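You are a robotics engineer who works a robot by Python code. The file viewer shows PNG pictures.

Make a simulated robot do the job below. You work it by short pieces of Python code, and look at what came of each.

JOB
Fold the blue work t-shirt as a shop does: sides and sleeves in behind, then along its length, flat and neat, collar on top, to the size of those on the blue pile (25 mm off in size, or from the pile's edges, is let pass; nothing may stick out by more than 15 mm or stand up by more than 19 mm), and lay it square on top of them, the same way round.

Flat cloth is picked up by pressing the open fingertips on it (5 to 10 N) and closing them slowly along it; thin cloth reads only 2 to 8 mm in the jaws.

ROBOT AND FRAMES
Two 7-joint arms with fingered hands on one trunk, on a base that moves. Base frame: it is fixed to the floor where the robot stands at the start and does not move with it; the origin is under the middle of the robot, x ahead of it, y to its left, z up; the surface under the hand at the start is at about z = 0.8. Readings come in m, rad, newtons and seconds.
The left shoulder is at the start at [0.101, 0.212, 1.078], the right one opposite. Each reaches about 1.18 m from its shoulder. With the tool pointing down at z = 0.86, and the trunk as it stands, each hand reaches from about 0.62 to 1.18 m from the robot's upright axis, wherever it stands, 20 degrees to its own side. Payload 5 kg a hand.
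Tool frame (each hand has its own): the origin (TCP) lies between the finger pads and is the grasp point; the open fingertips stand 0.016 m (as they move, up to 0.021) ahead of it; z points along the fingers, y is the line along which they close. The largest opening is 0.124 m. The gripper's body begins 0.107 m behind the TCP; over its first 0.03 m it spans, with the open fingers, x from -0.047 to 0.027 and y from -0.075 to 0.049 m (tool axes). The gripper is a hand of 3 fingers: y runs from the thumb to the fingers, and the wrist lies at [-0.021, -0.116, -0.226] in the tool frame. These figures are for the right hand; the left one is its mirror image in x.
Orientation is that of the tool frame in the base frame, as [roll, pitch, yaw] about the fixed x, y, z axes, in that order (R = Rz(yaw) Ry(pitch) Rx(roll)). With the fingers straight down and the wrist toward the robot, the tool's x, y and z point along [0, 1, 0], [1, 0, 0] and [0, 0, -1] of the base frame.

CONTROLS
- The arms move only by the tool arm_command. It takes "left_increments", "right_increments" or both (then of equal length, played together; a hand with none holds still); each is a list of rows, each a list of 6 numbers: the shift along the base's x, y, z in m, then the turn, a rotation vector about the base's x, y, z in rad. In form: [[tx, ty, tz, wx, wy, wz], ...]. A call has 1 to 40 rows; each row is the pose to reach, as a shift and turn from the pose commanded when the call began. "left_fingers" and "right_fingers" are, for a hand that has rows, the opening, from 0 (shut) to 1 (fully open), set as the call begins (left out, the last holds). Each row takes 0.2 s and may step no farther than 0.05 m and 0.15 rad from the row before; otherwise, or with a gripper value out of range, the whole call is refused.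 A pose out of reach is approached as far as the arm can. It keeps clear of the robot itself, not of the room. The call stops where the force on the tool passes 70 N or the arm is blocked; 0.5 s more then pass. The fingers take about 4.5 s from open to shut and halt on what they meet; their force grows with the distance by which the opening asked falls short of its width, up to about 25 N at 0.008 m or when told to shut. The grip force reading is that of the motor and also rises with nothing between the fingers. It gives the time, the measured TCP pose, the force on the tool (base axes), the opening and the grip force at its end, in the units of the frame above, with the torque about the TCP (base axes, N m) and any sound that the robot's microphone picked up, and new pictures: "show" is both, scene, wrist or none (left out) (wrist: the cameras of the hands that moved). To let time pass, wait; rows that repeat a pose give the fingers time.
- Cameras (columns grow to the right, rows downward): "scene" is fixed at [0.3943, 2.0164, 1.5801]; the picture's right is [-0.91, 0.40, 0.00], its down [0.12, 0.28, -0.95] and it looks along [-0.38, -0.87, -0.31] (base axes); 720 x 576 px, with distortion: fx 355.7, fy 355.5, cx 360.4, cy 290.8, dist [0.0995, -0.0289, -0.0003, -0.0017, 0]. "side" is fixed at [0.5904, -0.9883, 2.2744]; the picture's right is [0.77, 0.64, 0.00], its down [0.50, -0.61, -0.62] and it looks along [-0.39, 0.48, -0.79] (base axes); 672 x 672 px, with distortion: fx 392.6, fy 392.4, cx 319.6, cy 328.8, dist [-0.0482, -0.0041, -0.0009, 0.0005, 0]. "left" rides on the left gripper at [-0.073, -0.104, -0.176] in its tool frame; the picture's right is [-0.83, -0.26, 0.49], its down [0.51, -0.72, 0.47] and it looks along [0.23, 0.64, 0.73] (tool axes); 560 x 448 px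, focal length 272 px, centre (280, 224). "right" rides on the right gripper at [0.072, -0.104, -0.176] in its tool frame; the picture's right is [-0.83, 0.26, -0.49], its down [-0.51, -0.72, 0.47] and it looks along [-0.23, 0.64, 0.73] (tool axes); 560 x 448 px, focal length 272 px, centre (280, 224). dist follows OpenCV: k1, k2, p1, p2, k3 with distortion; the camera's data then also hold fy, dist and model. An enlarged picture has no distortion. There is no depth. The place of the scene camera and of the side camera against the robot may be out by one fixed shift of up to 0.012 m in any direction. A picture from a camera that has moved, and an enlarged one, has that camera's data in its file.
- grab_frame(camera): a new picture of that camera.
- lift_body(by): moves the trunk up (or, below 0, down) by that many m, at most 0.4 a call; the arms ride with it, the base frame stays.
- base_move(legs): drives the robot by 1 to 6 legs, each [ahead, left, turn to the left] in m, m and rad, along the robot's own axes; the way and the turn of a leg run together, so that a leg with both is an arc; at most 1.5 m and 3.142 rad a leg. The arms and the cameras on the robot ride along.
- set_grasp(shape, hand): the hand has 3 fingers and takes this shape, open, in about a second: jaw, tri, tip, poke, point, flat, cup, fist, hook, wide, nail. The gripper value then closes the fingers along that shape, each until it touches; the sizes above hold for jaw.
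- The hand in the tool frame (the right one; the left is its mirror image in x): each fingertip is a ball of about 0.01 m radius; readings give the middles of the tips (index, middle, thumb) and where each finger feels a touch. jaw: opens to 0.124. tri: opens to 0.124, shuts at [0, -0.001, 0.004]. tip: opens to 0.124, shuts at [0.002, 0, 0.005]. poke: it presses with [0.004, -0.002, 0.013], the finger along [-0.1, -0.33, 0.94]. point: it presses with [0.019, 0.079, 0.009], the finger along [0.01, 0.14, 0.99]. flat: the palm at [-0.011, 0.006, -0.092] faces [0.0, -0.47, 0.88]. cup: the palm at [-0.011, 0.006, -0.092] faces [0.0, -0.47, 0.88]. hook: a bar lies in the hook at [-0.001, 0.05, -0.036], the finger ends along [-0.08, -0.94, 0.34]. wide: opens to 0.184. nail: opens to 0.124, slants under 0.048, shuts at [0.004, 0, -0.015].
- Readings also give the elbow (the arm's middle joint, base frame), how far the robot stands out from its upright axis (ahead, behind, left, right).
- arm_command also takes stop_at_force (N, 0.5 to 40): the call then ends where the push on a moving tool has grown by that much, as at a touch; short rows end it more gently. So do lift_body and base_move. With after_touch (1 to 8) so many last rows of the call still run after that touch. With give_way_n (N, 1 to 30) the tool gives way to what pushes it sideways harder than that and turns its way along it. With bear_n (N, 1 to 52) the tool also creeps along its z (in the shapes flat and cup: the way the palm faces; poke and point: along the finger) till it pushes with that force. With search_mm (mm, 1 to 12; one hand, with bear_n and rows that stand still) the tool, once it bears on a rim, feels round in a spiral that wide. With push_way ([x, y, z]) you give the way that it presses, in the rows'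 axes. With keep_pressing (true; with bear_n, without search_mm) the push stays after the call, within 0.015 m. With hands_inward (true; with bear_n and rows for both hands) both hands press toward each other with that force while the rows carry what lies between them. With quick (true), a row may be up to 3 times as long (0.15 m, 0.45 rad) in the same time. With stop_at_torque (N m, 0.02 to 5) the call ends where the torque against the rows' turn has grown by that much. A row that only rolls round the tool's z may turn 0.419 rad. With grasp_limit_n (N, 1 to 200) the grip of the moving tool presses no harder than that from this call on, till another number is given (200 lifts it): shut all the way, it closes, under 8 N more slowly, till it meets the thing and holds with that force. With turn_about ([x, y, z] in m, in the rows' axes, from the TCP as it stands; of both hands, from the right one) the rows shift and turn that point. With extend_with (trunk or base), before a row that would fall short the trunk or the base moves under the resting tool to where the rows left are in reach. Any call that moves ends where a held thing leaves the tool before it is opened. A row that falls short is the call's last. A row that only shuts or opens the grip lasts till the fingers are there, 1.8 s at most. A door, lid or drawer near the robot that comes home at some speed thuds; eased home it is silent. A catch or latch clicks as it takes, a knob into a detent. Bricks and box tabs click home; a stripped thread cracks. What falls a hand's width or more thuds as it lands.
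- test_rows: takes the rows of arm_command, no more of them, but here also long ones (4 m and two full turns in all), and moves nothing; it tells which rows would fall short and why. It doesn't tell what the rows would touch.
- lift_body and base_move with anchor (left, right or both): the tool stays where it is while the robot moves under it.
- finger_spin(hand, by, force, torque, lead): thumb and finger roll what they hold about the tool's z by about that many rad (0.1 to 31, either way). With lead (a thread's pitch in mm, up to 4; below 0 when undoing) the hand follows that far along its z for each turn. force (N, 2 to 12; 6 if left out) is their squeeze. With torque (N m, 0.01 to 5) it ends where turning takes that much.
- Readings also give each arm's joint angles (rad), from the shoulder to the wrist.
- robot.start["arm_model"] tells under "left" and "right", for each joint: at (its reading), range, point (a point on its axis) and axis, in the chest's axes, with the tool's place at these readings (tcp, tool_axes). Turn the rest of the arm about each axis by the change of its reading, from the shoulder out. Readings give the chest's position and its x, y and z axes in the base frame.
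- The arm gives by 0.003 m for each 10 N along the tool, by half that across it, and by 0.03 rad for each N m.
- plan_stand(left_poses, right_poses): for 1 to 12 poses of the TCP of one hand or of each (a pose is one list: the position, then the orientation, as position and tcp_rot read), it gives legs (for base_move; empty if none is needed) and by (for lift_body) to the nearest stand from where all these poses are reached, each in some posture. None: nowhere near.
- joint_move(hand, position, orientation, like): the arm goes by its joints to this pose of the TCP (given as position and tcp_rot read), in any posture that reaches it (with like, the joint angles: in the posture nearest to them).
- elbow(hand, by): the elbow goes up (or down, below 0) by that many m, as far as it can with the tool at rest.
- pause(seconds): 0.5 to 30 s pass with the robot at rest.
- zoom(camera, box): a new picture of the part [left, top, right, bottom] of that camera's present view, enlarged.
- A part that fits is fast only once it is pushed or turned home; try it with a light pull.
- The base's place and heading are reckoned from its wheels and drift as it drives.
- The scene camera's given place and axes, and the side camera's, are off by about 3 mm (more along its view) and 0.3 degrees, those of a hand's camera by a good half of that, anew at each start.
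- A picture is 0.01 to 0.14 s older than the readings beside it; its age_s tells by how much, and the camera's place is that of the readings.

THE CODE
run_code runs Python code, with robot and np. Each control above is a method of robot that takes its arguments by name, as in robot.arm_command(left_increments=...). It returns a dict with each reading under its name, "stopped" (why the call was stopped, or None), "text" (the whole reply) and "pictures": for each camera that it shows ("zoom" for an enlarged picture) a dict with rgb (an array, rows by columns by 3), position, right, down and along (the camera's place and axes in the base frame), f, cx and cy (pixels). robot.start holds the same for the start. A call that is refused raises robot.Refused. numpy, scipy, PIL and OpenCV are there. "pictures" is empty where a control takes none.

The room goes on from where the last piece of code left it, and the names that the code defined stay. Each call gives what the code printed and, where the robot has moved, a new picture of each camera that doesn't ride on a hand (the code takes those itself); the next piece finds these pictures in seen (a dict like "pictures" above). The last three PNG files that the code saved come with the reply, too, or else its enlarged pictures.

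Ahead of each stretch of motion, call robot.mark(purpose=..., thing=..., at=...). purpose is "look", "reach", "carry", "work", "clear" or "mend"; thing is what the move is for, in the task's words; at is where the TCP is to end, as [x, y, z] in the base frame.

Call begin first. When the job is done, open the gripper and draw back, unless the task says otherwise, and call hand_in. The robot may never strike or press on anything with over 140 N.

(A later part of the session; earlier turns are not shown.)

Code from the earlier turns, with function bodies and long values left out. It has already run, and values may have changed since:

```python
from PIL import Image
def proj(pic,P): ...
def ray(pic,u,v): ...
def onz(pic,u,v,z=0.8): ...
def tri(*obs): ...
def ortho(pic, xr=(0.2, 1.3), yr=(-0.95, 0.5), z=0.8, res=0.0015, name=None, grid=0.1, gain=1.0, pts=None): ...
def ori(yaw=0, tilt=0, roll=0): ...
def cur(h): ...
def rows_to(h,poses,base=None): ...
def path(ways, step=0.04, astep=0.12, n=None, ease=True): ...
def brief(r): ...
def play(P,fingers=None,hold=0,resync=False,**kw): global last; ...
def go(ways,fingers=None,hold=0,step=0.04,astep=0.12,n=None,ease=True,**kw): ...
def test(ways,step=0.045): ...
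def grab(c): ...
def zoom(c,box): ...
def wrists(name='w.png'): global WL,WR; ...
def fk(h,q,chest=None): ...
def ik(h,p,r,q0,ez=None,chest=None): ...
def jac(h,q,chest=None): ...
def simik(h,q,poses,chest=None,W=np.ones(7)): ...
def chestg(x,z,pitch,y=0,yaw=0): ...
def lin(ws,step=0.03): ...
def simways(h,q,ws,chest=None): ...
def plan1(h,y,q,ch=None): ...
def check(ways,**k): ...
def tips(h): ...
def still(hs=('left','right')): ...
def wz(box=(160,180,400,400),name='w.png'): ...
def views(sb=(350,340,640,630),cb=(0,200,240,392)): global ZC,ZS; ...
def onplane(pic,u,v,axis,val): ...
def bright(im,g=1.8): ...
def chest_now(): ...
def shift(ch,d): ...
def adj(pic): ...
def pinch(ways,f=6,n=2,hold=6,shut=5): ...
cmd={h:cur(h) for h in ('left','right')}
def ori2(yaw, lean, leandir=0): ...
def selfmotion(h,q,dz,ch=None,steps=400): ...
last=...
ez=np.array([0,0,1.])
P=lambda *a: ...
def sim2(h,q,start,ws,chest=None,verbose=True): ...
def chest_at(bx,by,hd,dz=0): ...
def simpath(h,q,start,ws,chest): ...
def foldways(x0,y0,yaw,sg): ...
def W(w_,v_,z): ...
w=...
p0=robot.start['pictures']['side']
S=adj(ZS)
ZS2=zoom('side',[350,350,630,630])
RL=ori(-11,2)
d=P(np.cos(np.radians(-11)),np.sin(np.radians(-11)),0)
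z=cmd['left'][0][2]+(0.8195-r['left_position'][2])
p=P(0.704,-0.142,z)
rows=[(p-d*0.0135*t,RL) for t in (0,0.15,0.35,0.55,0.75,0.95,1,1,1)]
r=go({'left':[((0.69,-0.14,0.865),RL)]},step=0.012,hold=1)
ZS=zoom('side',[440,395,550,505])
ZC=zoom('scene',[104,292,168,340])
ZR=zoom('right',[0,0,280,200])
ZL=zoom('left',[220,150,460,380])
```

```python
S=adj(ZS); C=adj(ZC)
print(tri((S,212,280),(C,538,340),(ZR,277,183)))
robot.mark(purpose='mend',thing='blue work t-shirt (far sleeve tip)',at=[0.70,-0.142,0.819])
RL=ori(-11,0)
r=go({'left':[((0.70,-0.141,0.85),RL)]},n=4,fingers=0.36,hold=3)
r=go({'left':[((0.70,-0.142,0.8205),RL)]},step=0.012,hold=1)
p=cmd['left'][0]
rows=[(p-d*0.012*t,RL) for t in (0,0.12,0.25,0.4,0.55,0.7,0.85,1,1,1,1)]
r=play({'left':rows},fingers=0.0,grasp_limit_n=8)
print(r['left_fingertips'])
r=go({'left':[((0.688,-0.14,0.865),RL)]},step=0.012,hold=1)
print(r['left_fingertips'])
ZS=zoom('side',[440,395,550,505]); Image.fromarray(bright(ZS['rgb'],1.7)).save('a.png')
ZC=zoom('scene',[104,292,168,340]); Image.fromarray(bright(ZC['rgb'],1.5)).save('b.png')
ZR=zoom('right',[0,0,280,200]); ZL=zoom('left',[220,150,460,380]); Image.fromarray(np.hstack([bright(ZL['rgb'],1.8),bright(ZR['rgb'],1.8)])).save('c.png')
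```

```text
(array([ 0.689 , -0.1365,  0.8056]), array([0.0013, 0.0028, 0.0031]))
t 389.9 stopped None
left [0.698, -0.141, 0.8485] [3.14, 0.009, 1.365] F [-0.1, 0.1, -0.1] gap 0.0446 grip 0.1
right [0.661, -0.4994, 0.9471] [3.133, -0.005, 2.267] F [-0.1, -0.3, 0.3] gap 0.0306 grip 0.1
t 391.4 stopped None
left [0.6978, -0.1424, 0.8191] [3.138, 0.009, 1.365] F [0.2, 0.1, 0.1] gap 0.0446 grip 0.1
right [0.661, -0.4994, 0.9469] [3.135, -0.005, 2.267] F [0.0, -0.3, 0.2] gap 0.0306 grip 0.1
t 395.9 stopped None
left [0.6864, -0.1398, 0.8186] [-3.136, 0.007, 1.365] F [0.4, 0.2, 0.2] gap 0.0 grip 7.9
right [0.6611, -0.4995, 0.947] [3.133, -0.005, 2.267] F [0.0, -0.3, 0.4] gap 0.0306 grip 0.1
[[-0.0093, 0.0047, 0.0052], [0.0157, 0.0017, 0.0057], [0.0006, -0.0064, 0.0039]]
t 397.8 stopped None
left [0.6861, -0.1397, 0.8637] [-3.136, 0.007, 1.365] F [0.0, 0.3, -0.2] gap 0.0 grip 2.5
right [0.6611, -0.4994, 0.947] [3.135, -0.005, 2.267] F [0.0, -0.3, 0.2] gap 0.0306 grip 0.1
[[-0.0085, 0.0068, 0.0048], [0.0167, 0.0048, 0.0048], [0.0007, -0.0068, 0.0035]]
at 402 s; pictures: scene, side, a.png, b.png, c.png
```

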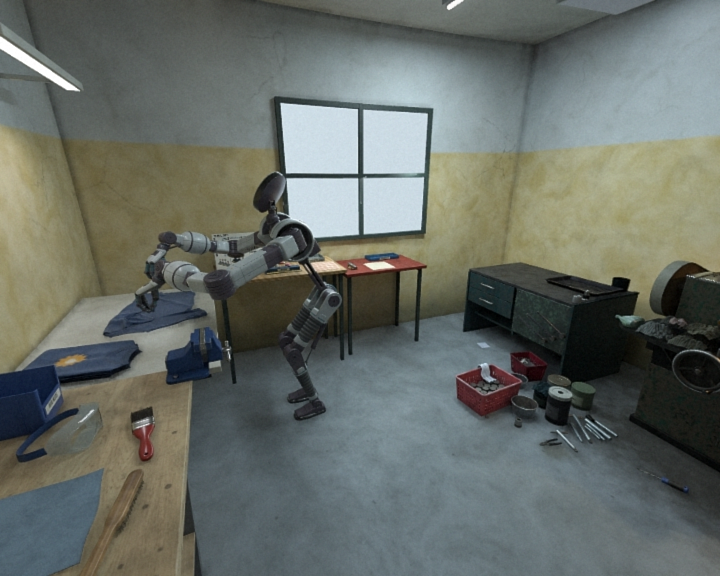

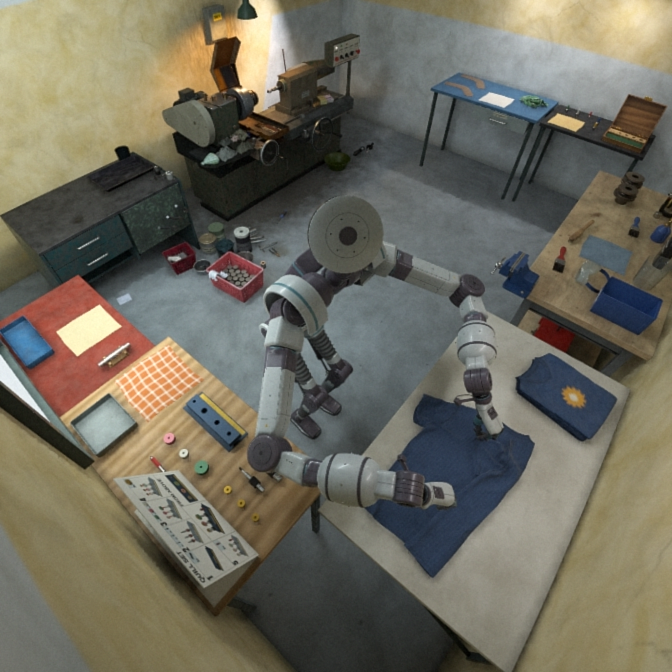

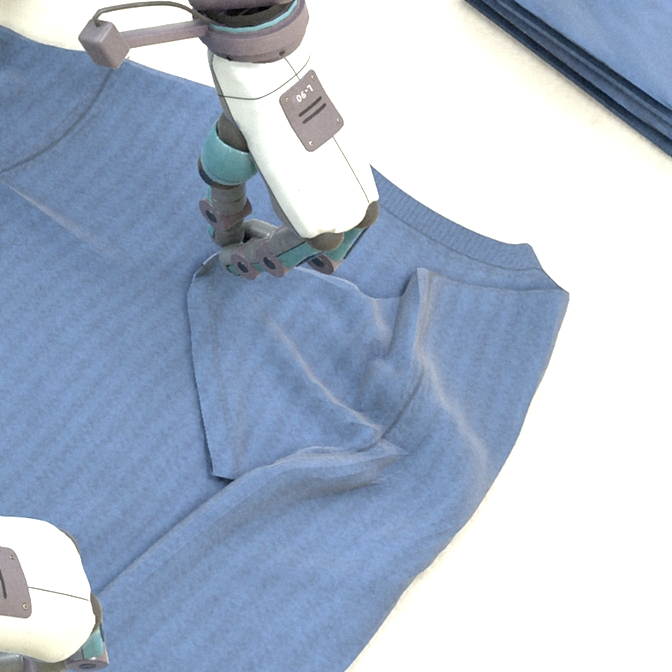

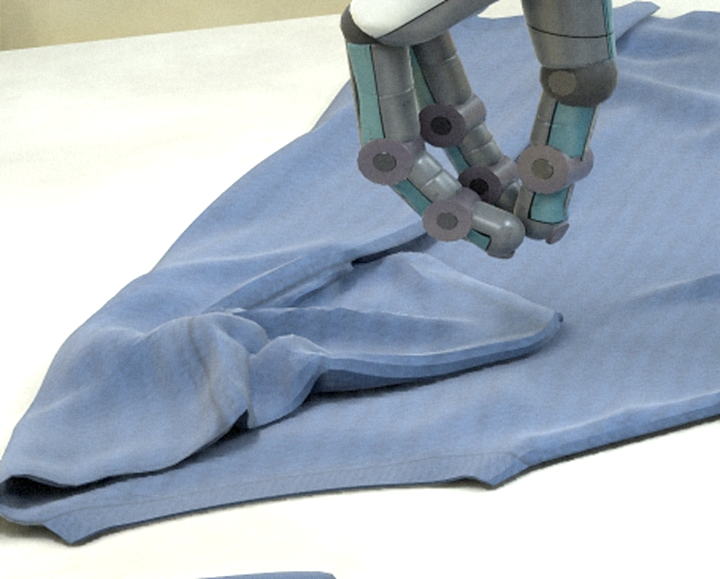

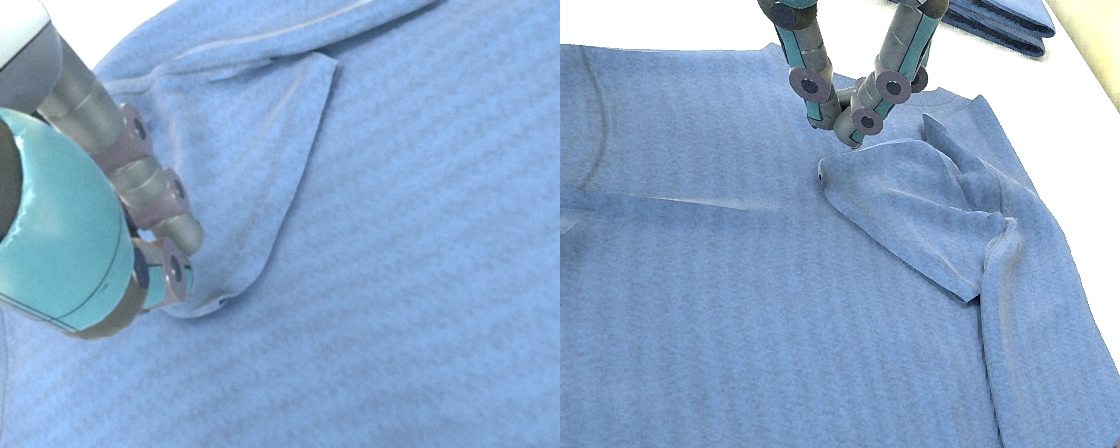

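```python
ZS=zoom('side',[462,428,502,468]); Image.fromarray(bright(ZS['rgb'],1.9)).save('a.png')
ZC=zoom('scene',[128,308,160,332]); Image.fromarray(bright(ZC['rgb'],1.6)).save('b.png')
ZR=zoom('right',[110,50,210,130]); ZL=zoom('left',[270,240,370,320]); Image.fromarray(np.hstack([bright(ZL['rgb'],1.9),bright(ZR['rgb'],1.9)])).save('c.png')
```

```text
at 402 s; pictures: a.png, b.png, c.png
```

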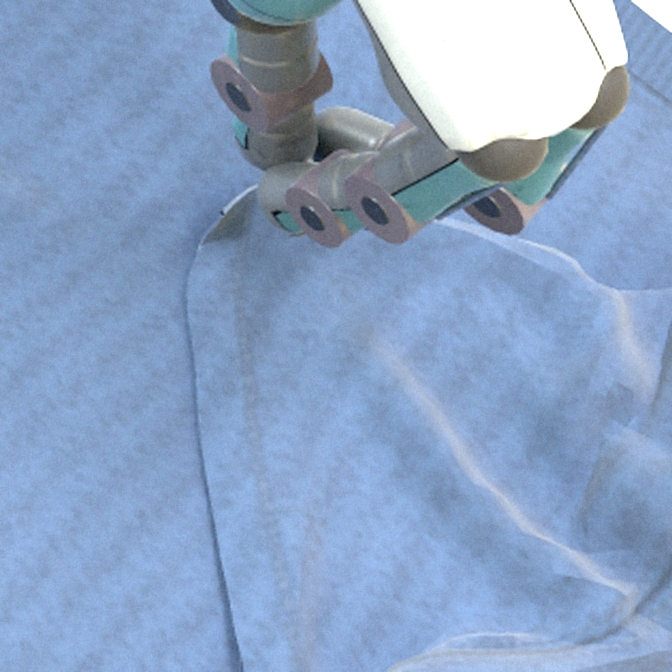

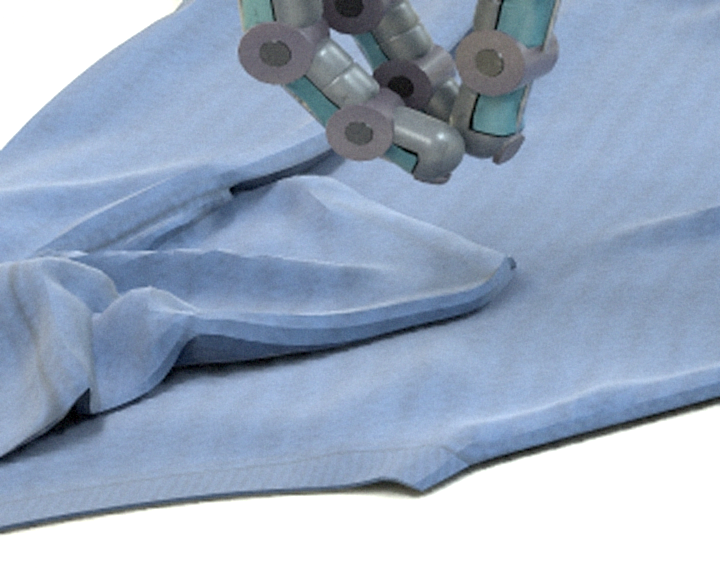

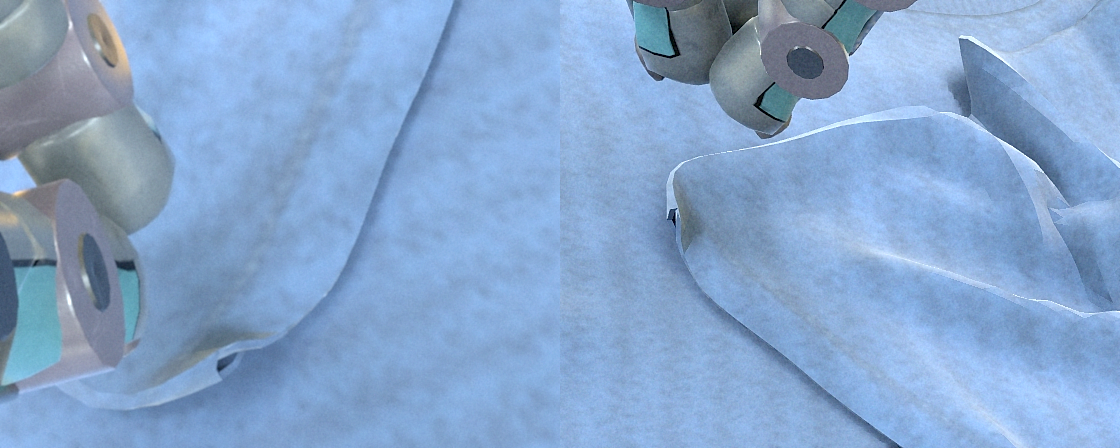

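```python
S=adj(ZS); C=adj(ZC)
T_,e=tri((S,222,213),(C,513,263),(ZL,222,380),(ZR,108,215)); print(T_,e, tri((ZL,222,380),(ZR,108,215)))
robot.mark(purpose='mend',thing='blue work t-shirt (far sleeve tip)',at=[0.70,-0.138,0.818])
RL=ori(-13,0); d=P(np.cos(np.radians(-13)),np.sin(np.radians(-13)),0)
p=np.r_[T_[:2],0]+d*0.0135+P(0.002,0,0.8195); print(p)
r=go({'left':[(p+ez*0.03,RL)]},n=4,fingers=0.28,hold=3)
r=go({'left':[(p,RL)]},step=0.012,hold=1)
rows=[(p+d*0.015*t,RL) for t in (0,0.12,0.28,0.45,0.62,0.8,0.95,1,1,1)]
r=play({'left':rows},fingers=0.0,grasp_limit_n=10)
print(r['left_fingertips'])
r=go({'left':[(cmd['left'][0]+P(0,0,0.04),RL)]},step=0.012,hold=1)
print(r['left_fingertips'])
ZS=zoom('side',[440,395,550,505]); Image.fromarray(bright(ZS['rgb'],1.7)).save('a.png')
ZC=zoom('scene',[104,292,168,340]); Image.fromarray(bright(ZC['rgb'],1.5)).save('b.png')
ZR=zoom('right',[0,0,280,200]); ZL=zoom('left',[220,150,460,380]); Image.fromarray(np.hstack([bright(ZL['rgb'],1.8),bright(ZR['rgb'],1.8)])).save('c.png')
```

```text
[ 0.677  -0.1379  0.8134] [0.0024 0.0009 0.0017 0.0005] (array([ 0.6755, -0.1397,  0.8152]), array([0.0005, 0.0005]))
[ 0.692154   -0.14093684  0.8195    ]
t 404.0 stopped None
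left [0.6899, -0.1413, 0.848] [-3.136, 0.007, 1.337] F [-0.1, 0.2, 0.2] gap 0.036 grip 0.1
right [0.6611, -0.4994, 0.9471] [3.133, -0.005, 2.267] F [-0.1, -0.4, 0.5] gap 0.0306 grip 0.1
t 405.3 stopped None
left [0.6905, -0.1409, 0.8183] [-3.136, 0.007, 1.337] F [0.0, 0.1, 0.4] gap 0.036 grip 0.1
right [0.6611, -0.4994, 0.9471] [3.133, -0.005, 2.267] F [-0.1, -0.3, 0.4] gap 0.0306 grip 0.1
t 409.7 stopped None
left [0.7048, -0.1444, 0.8186] [-3.134, 0.007, 1.337] F [-0.4, 0.2, 0.5] gap 0.0 grip 9.5
right [0.661, -0.4994, 0.9471] [3.133, -0.005, 2.267] F [0.0, -0.4, 0.5] gap 0.0306 grip 0.1
[[-0.0082, 0.0028, 0.0045], [0.0149, 0.0001, 0.0038], [0.0018, -0.0096, 0.0041]]
t 411.6 stopped None
left [0.705, -0.1436, 0.8586] [-3.136, 0.005, 1.337] F [0.0, 0.5, 0.2] gap 0.0 grip 2.8
right [0.6611, -0.4994, 0.9468] [3.135, -0.005, 2.267] F [-0.1, -0.4, 0.4] gap 0.0306 grip 0.1
[[-0.0097, 0.0028, 0.0053], [0.0155, 0.0064, 0.0051], [0.0028, -0.0106, 0.004]]
at 415 s; pictures: scene, side, a.png, b.png, c.png
```

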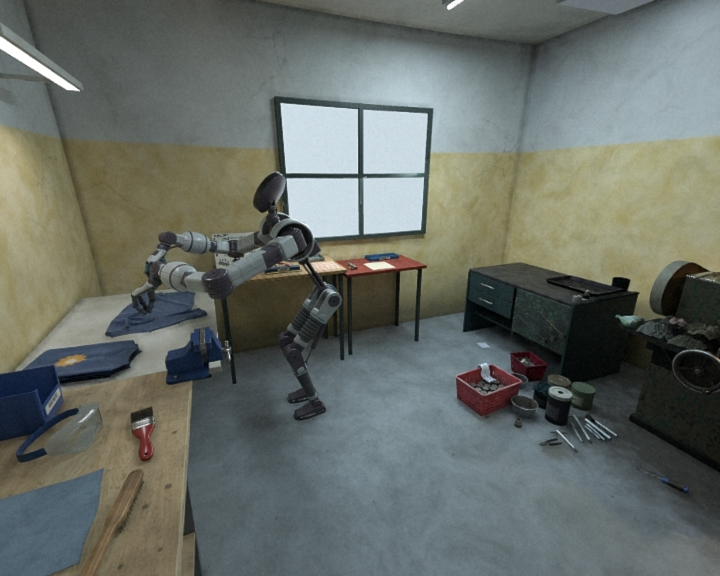

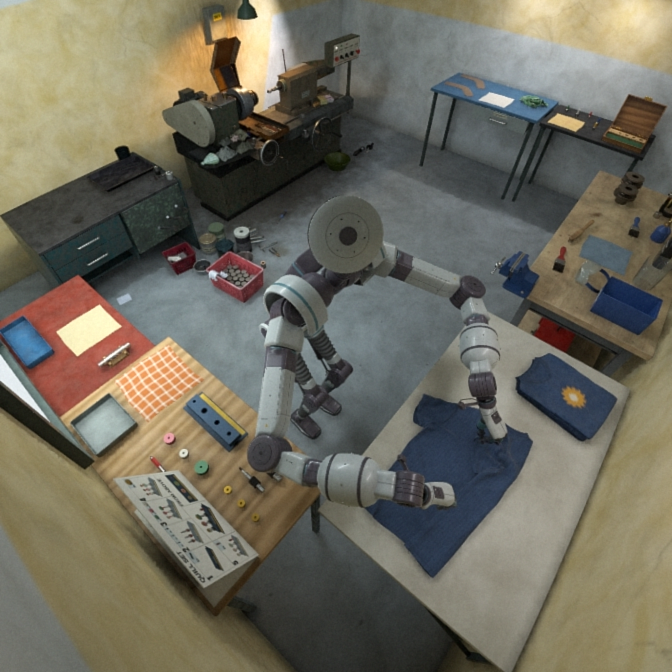

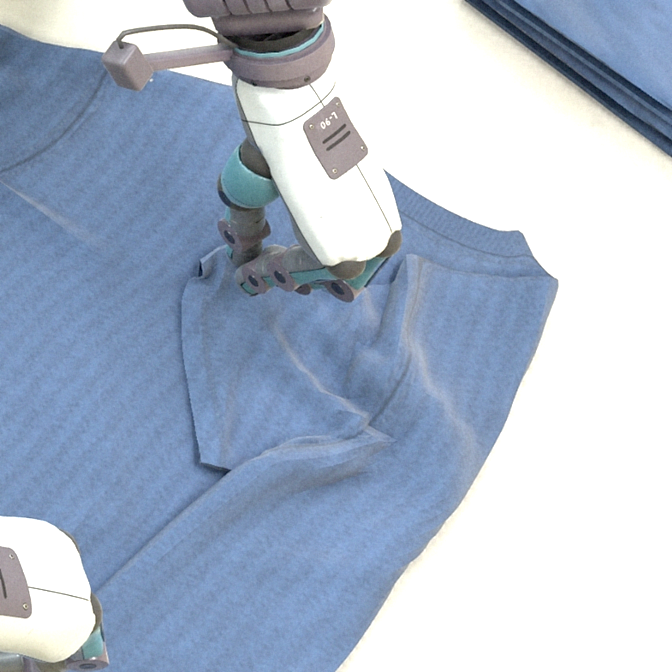

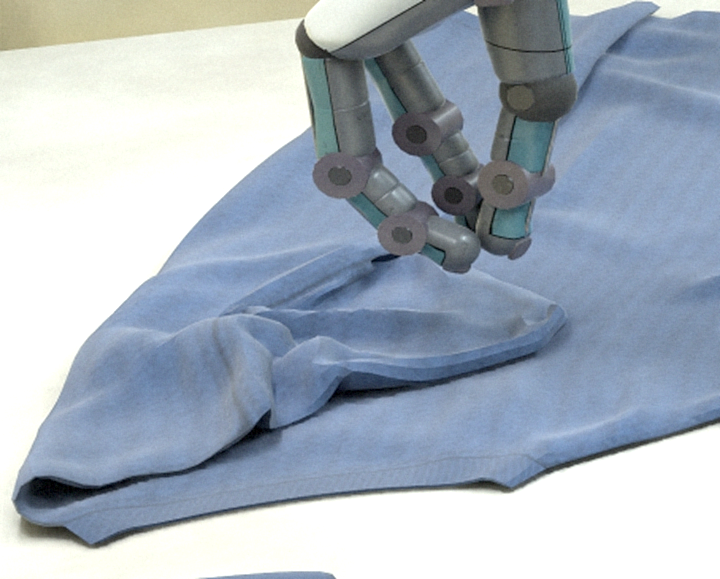

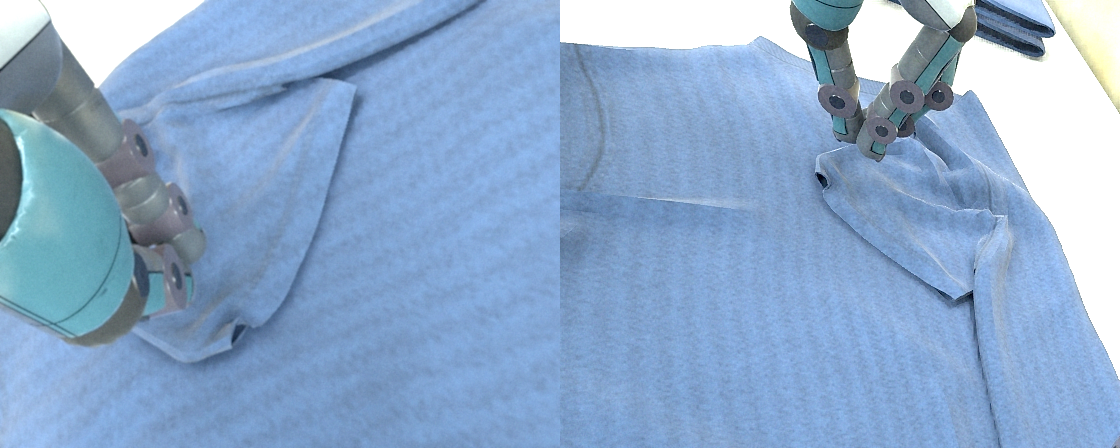

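```python
ZS=zoom('side',[440,395,550,505]); ortho(adj(ZS),(0.62,0.92),(-0.33,0.06),z=0.815,res=0.0005,name='a.png',grid=0.05,gain=1.9)
S=adj(ZS); C=adj(zoom('scene',[104,292,168,340]))
print('shoulder',tri((S,557,280),(C,17,490)),'T',tri((S,408,255),(C,272,425)),'ctip',tri((S,522,232),(C,92,545)),'ctipN',onz(C,510,490,0.802))
qL=np.array(last['left_joint angles']); qR=np.array(last['right_joint angles'])
sim2('left',qL,cmd['left'],[((0.78,-0.06,0.90),ori(-40,0)),((0.83,-0.035,0.82),ori(-50,0)),((0.875,-0.025,0.82),ori(-50,0))])
sim2('right',qR,cmd['right'],[((0.70,-0.2,0.92),ori(80,0)),((0.705,-0.11,0.82),ori(84,0))]);
```

```text
shoulder (array([ 8.645e-01, -3.000e-04,  8.184e-01]), array([0., 0.])) T (array([ 0.7805, -0.0445,  0.8151]), array([0.0014, 0.0014])) ctip (array([0.8367, 0.0297, 0.801 ]), array([0.0002, 0.0002])) ctipN [0.68358717 0.04038582 0.802     ]
   l [ 0.78 -0.06  0.9 ] q [ 1.81  0.59 -1.35  1.34  1.32 -0.95  0.05] el [0.35 0.3  1.12] minz 1.09 wr [0.71 0.03 1.13] err 0.0
   l [ 0.83 -0.04  0.82] q [ 1.74  0.46 -1.3   0.99  1.54 -0.91 -0.47] el [0.37 0.25 1.09] minz 1.09 wr [0.77 0.07 1.05] err 0.0
   l [ 0.88 -0.02  0.82] q [ 1.77  0.34 -1.26  0.71  1.61 -0.95 -0.67] el [0.39 0.19 1.09] minz 1.09 wr [0.82 0.08 1.05] err 0.0
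   r [ 0.7  -0.2   0.92] q [ 1.56  0.45 -0.84  1.36  1.43 -1.41 -0.73] el [ 0.34 -0.54  1.02] minz 1.02 wr [ 0.7  -0.32  1.15] err 0.0
   r [ 0.7  -0.11  0.82] q [ 1.51  0.3  -0.92  1.2   1.36 -1.3  -0.84] el [ 0.35 -0.47  0.99] minz 0.99 wr [ 0.71 -0.23  1.05] err 0.0
at 418 s; pictures: a.png
```

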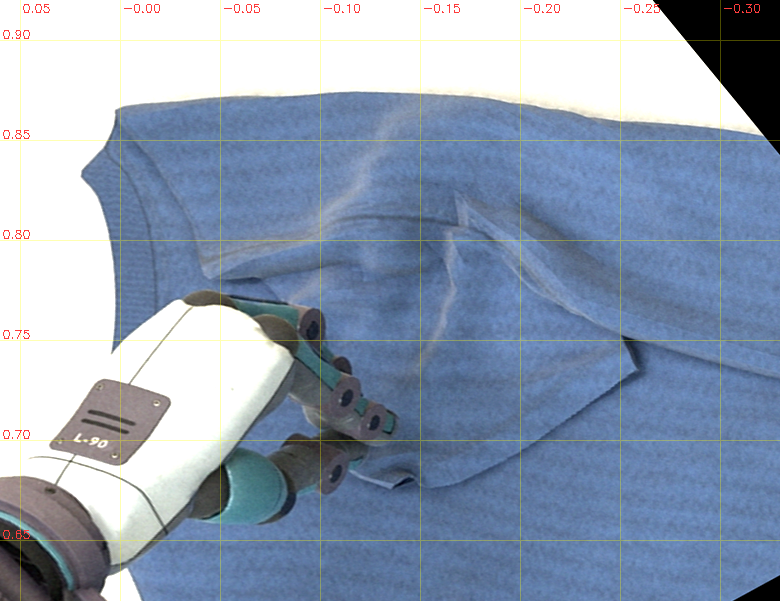

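```python
robot.mark(purpose='mend',thing='blue work t-shirt (far shoulder fold)',at=[0.872,-0.038,0.818])
RB=ori(82,0); RS=ori(-60,0)
cmd['left']=cur('left')
w={'left':[((0.76,-0.075,0.885),ori(-35,0)),((0.822,-0.047,0.875),RS),((0.824,-0.047,0.845),RS)],
   'right':[((0.69,-0.30,0.93),ori(65,0)),((0.708,-0.115,0.875),RB),((0.71,-0.103,0.828),RB)]}
check(w,step=0.035); r=go(w,step=0.035,fingers={'left':0.12,'right':0.65})
r=play(still(['right']),hold=5,bear_n=10,keep_pressing=True,resync=True)
r=go({'left':[((0.826,-0.047,0.821),RS)]},step=0.012)
cmd['left']=cur('left'); p=cmd['left'][0]
r=go({'left':[(p+P(0.046,0.008,0),RS)]},n=10,bear_n=2,resync=True)
ZC=zoom('scene',[96,292,168,346]); Image.fromarray(bright(ZC['rgb'],1.5)).save('b.png')
wrists()
```

```text
left elbow end [0.38 0.24 1.09] minz 1.09 y 0.24 0.31 q [ 1.76  0.44 -1.26  0.95  1.63 -1.01 -0.69] err 0.0
right elbow end [ 0.35 -0.47  0.99] minz 0.99 y -0.73 -0.47 q [ 1.52  0.29 -0.92  1.2   1.35 -1.29 -0.79] err 0.0
t 423.4 stopped None
left [0.8233, -0.0473, 0.8444] [-3.14, 0.0, 0.518] F [-0.2, 0.0, 0.0] gap 0.0137 grip 0.1
right [0.7103, -0.103, 0.8255] [3.135, -0.002, 3.006] F [-0.5, -0.1, 0.4] gap 0.0788 grip 0.0
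t 424.8 stopped None
left [0.8231, -0.0477, 0.8445] [-3.14, 0.0, 0.518] F [0.0, 0.0, -0.2] gap 0.0137 grip 0.0
right [0.7103, -0.1022, 0.8147] [3.141, 0.0, 3.005] F [-0.4, 0.2, 9.3] gap 0.0792 grip 0.1
t 427.0 stopped None
left [0.8256, -0.0474, 0.8204] [-3.14, -0.002, 0.518] F [-0.2, 0.3, 0.1] gap 0.0137 grip 0.1
right [0.7109, -0.1038, 0.8148] [-3.138, 0.0, 3.004] F [-0.7, -1.4, 9.6] gap 0.0731 grip 1.3
t 429.6 stopped None
left [0.8717, -0.0391, 0.8172] [3.138, 0.002, 0.524] F [-1.3, -0.4, 1.9] gap 0.0166 grip 0.1
right [0.7107, -0.1028, 0.8148] [-3.138, 0.002, 3.004] F [0.2, -0.8, 9.5] gap 0.0734 grip 0.3
at 430 s; pictures: scene, side, b.png, w.png
```

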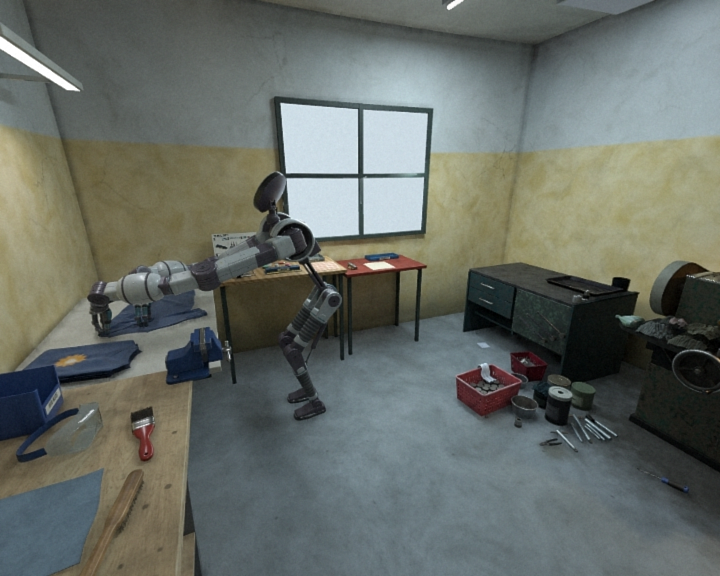

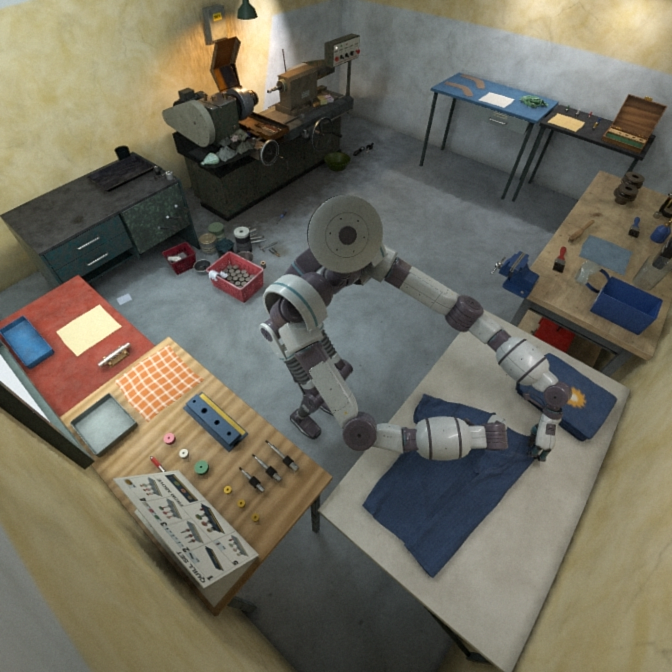

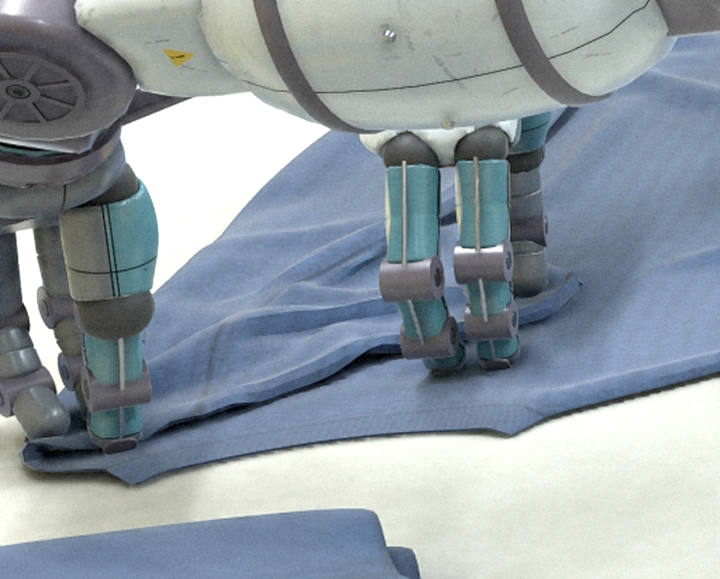

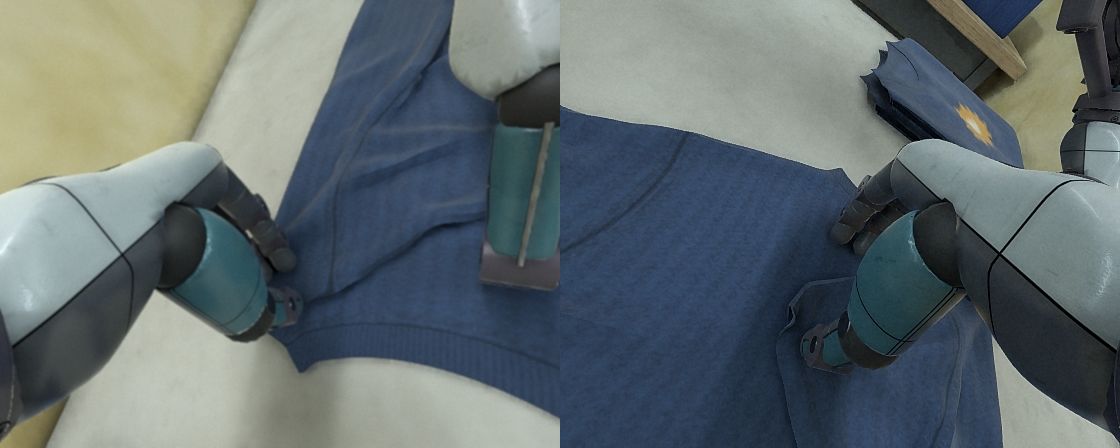

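```python
robot.mark(purpose='reach',thing='blue work t-shirt (near sleeve tip and hem corner)',at=[0.45,-0.05,0.92])
cmd['right']=cur('right')
w={'left':[((0.871,-0.038,0.865),RS),((0.70,0.0,0.95),ori(-55,0)),((0.46,-0.03,0.92),ori(-45,0))],
   'right':[((0.71,-0.105,0.865),RB),((0.68,-0.33,0.95),ori(55,0)),((0.56,-0.57,0.95),ori(20,0))]}
check(w,step=0.04); r=go(w,step=0.04,fingers={'left':0.28,'right':0.28}); print(r['right_elbow'])
views((350,350,630,630),(100,270,220,360))
ortho(adj(ZS),(0.35,0.95),(-0.75,0.1),z=0.805,res=0.001,name='a.png',grid=0.05,gain=1.8)
Image.fromarray(bright(ZC['rgb'],1.4)).save('b.png')
wrists()
```

```text
left elbow end [0.2  0.46 1.13] minz 1.1 y 0.16 0.46 q [ 1.67  1.05 -1.31  2.27  1.09 -1.05  0.48] err 0.0
right elbow end [ 0.06 -0.8   1.1 ] minz 0.99 y -0.8 -0.46 q [ 1.1   1.26 -0.52  1.92  1.26 -1.12  0.16] err 0.0
t 430.9 stopped stopped in row 4 (right hand): the held thing left the tool; the commanded pose is now the measured one
left [0.8687, -0.0363, 0.8749] [3.141, 0.002, 0.534] F [0.0, 0.3, -0.4] gap 0.0338 grip 0.0
right [0.7098, -0.1113, 0.871] [3.131, -0.007, 2.953] F [-0.2, -0.1, 0.3] gap 0.0396 grip 5.2
[0.3529, -0.478, 1.0028]
at 431 s; pictures: scene, side, a.png, b.png, w.png
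```

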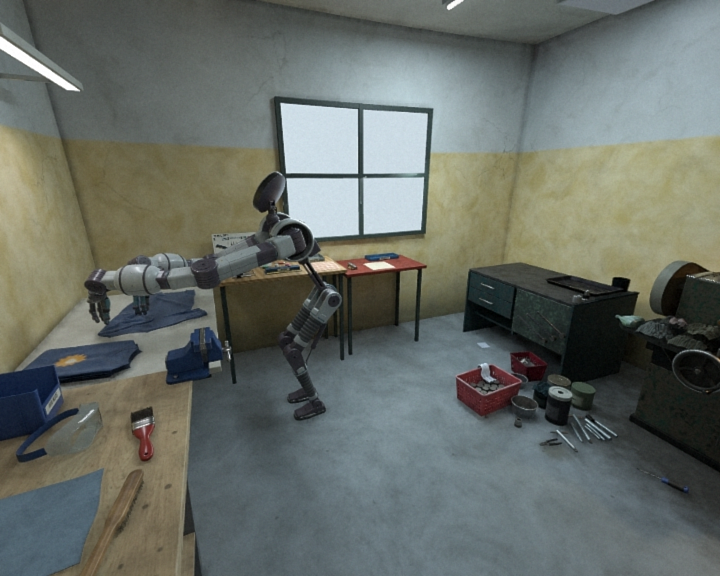

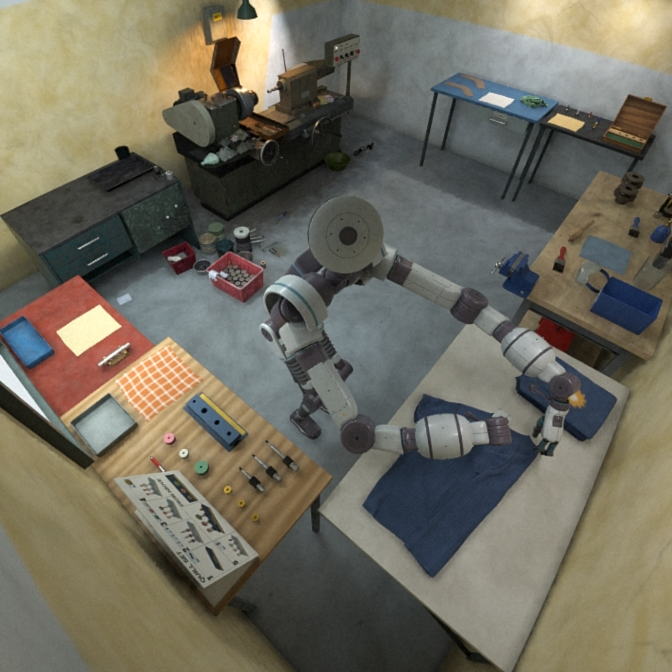

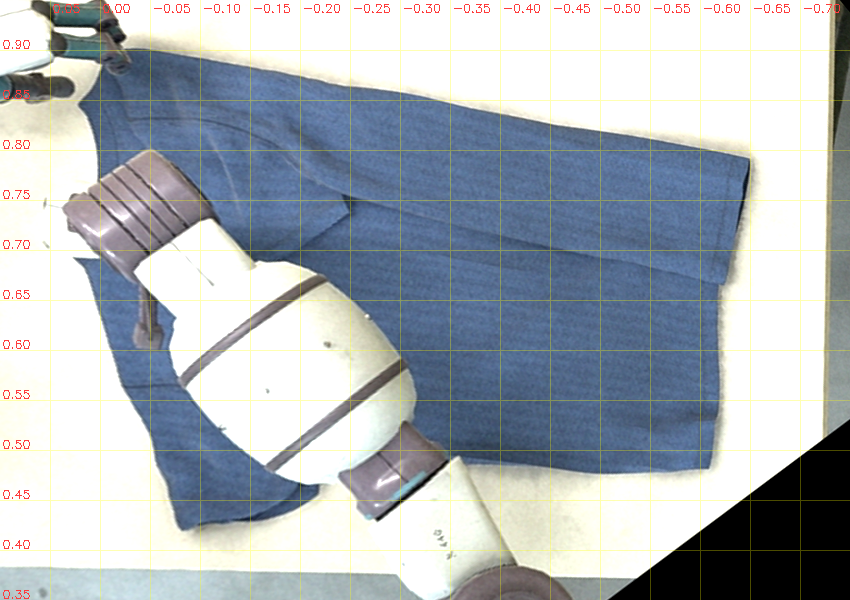

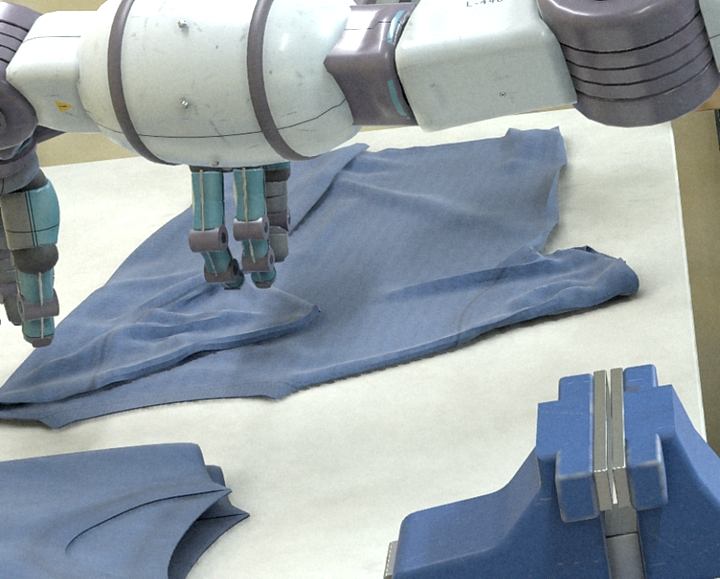

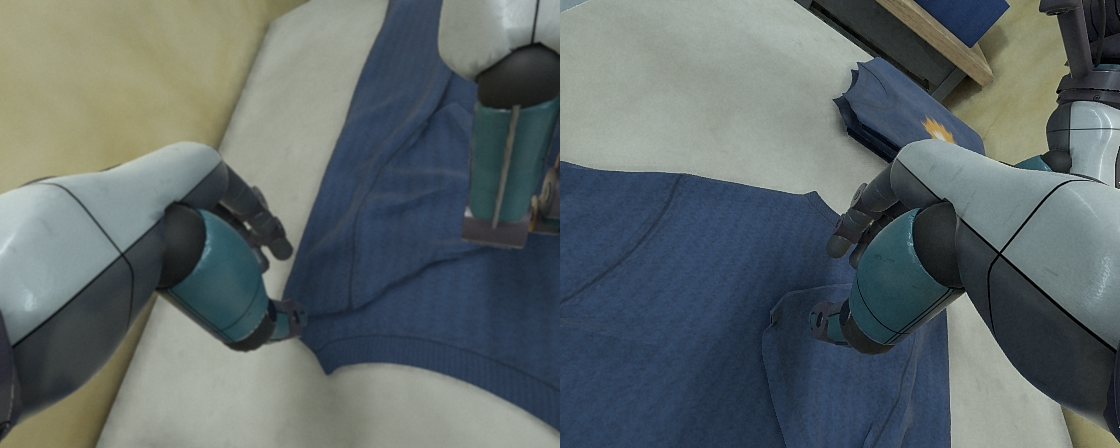

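```python
w={'left':[((0.70,0.01,0.95),ori(-55,0)),((0.46,-0.03,0.92),ori(-45,0))],
   'right':[((0.68,-0.33,0.95),ori(55,0)),((0.56,-0.57,0.95),ori(20,0))]}
check(w,step=0.04); r=go(w,step=0.04); print(r['right_elbow'])
views((350,350,630,630),(100,270,220,360))
ortho(adj(ZS),(0.35,0.95),(-0.75,0.1),z=0.805,res=0.001,name='a.png',grid=0.05,gain=1.8)
Image.fromarray(bright(ZC['rgb'],1.4)).save('b.png')
wrists()
```

```text
left elbow end [0.2  0.46 1.12] minz 1.11 y 0.2 0.46 q [ 1.64  1.05 -1.27  2.28  1.08 -1.06  0.47] err 0.0
right elbow end [ 0.06 -0.8   1.1 ] minz 1.0 y -0.8 -0.49 q [ 1.08  1.25 -0.49  1.93  1.26 -1.12  0.16] err 0.0
t 435.5 stopped None
left [0.4587, -0.0305, 0.9216] [3.14, -0.001, 0.785] F [0.0, 0.3, 0.0] gap 0.0338 grip 0.1
right [0.5595, -0.57, 0.9508] [3.14, 0.002, 1.921] F [-0.2, -0.5, 0.5] gap 0.0364 grip 0.1
[0.057, -0.8041, 1.0989]
at 436 s; pictures: scene, side, a.png, b.png, w.png
```

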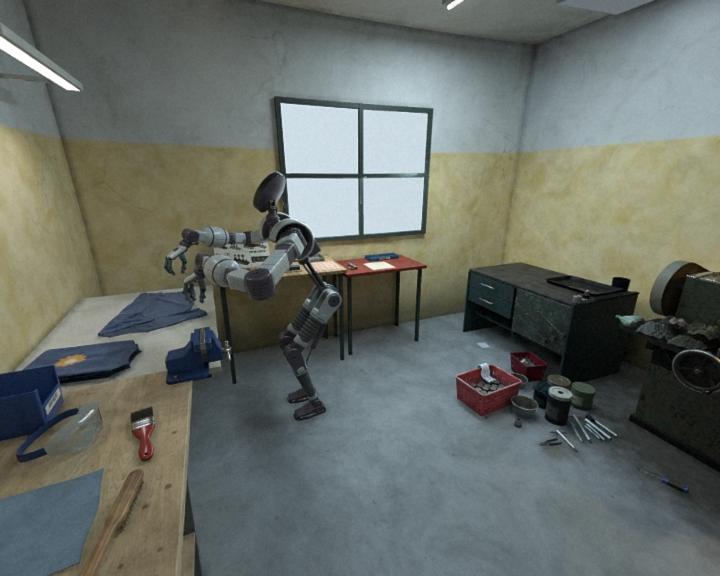

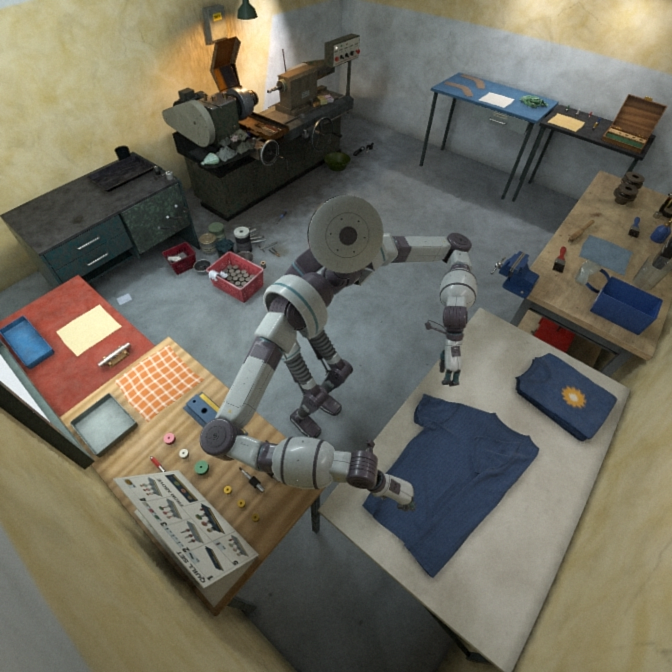

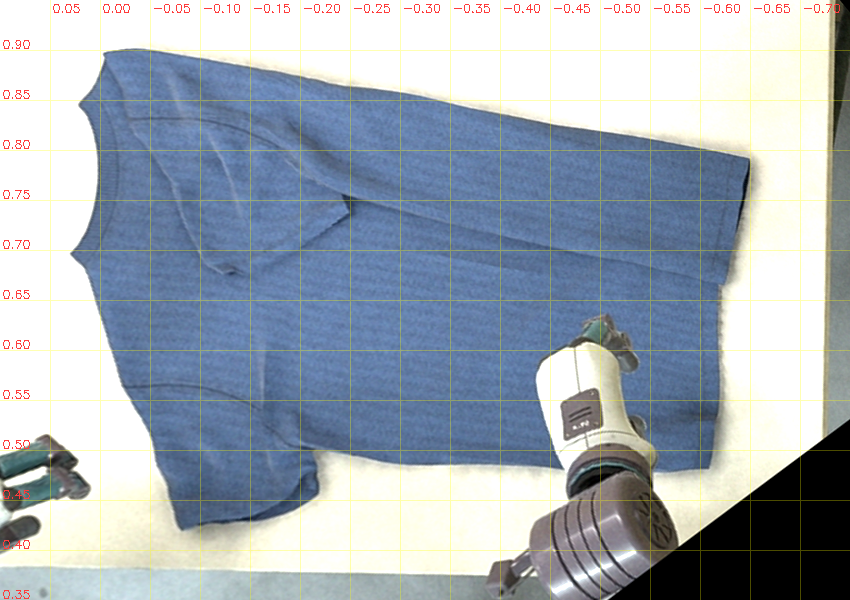

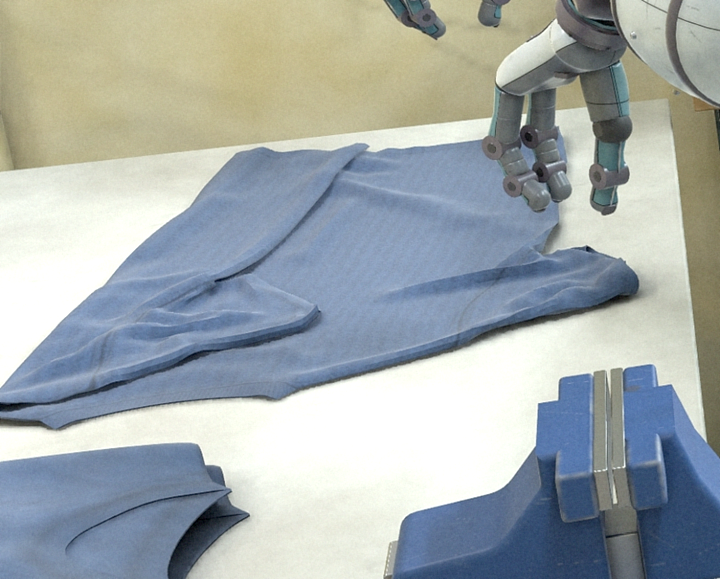

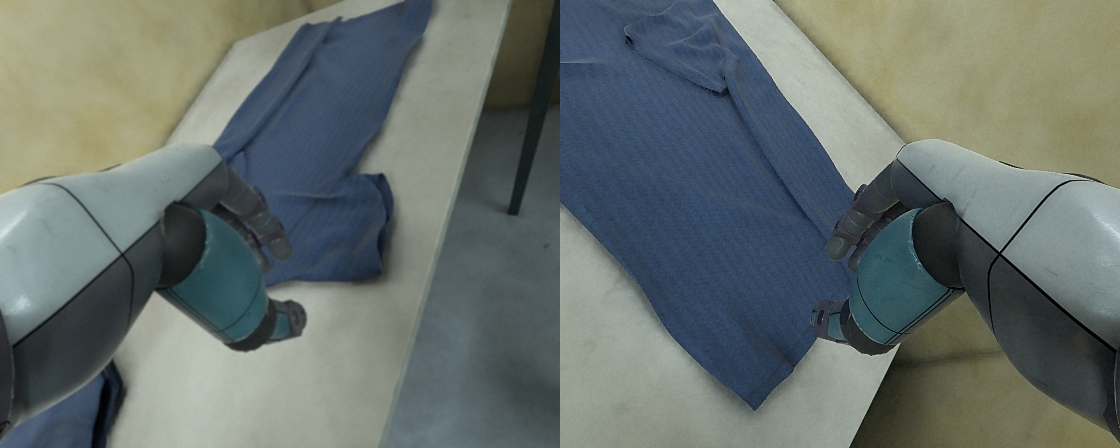

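```python
ZS=zoom('side',[355,485,410,540]); Image.fromarray(bright(ZS['rgb'],1.8)).save('a.png')
ZC=zoom('scene',[172,282,204,312]); Image.fromarray(bright(ZC['rgb'],1.6)).save('b.png')
ZR=zoom('right',[130,300,270,420]); ZL=zoom('left',[330,0,450,190]); Image.fromarray(np.hstack([bright(ZL['rgb'],1.9),bright(ZR['rgb'],1.9)])).save('c.png')
```

```text
at 436 s; pictures: a.png, b.png, c.png
```

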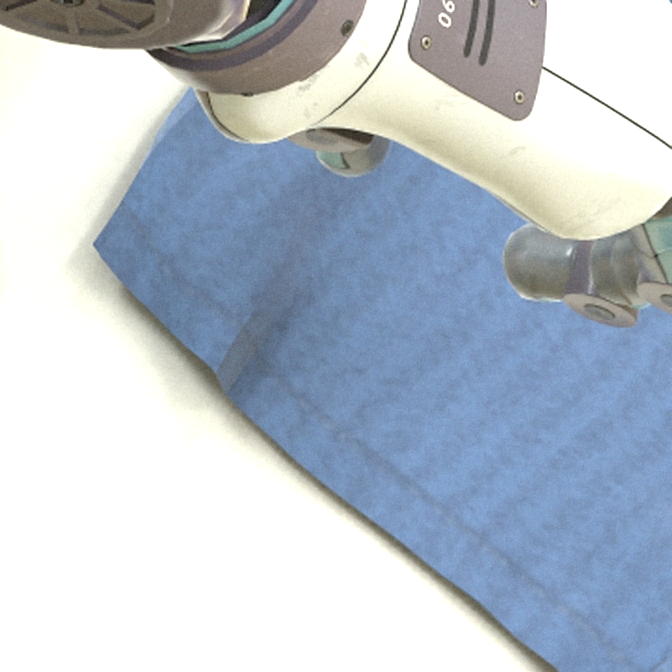

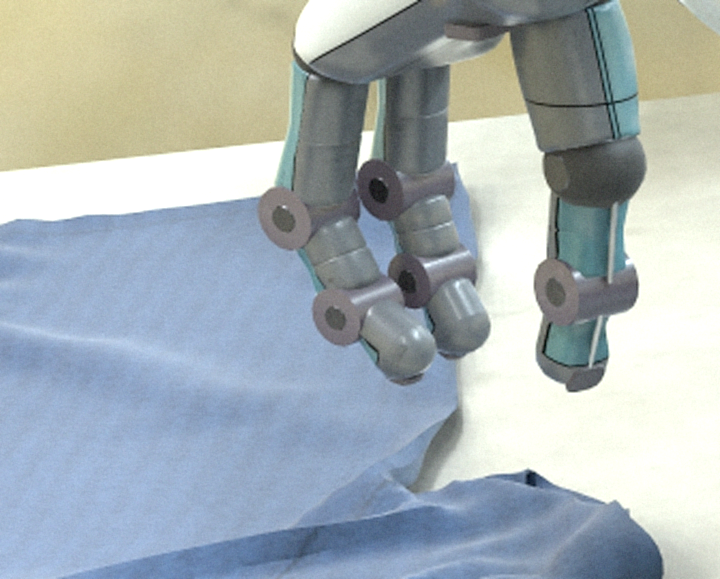

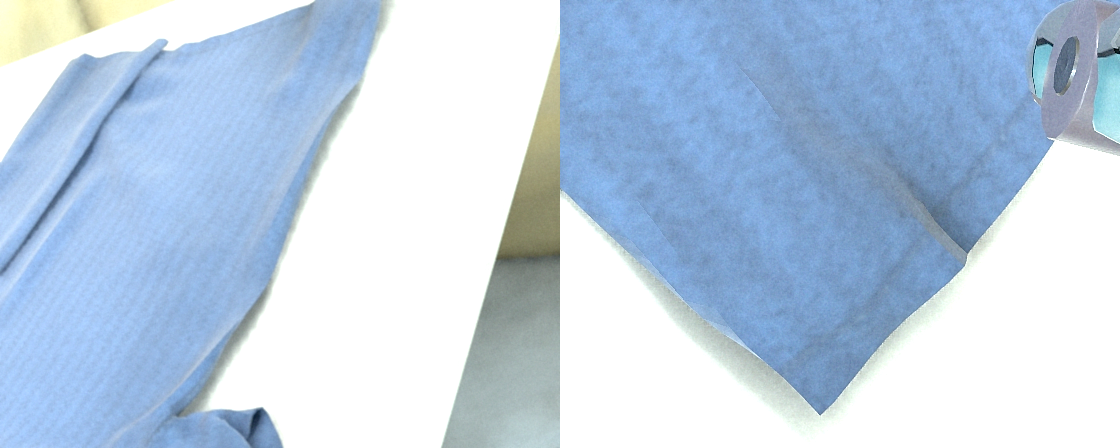

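```python
ZS=zoom('side',[400,385,460,445]); Image.fromarray(bright(ZS['rgb'],1.8)).save('a.png')
ZC=zoom('scene',[176,298,212,326]); Image.fromarray(bright(ZC['rgb'],1.6)).save('b.png')
ZL=zoom('left',[270,150,430,300]); Image.fromarray(bright(ZL['rgb'],1.9)).save('c.png')
ZS2=zoom('side',[355,485,410,540]); ZR=zoom('right',[130,300,270,420])
print('hem corner',tri((adj(ZS2),95,243),(ZR,261,414)), 'step',tri((adj(ZS2),222,388),(ZR,406,262)))
```

```text
hem corner (array([ 0.482 , -0.6101,  0.8127]), array([0.0011, 0.0011])) step (array([ 0.5338, -0.618 ,  0.8078]), array([0.0012, 0.0012]))
at 436 s; pictures: a.png, b.png, c.png
```

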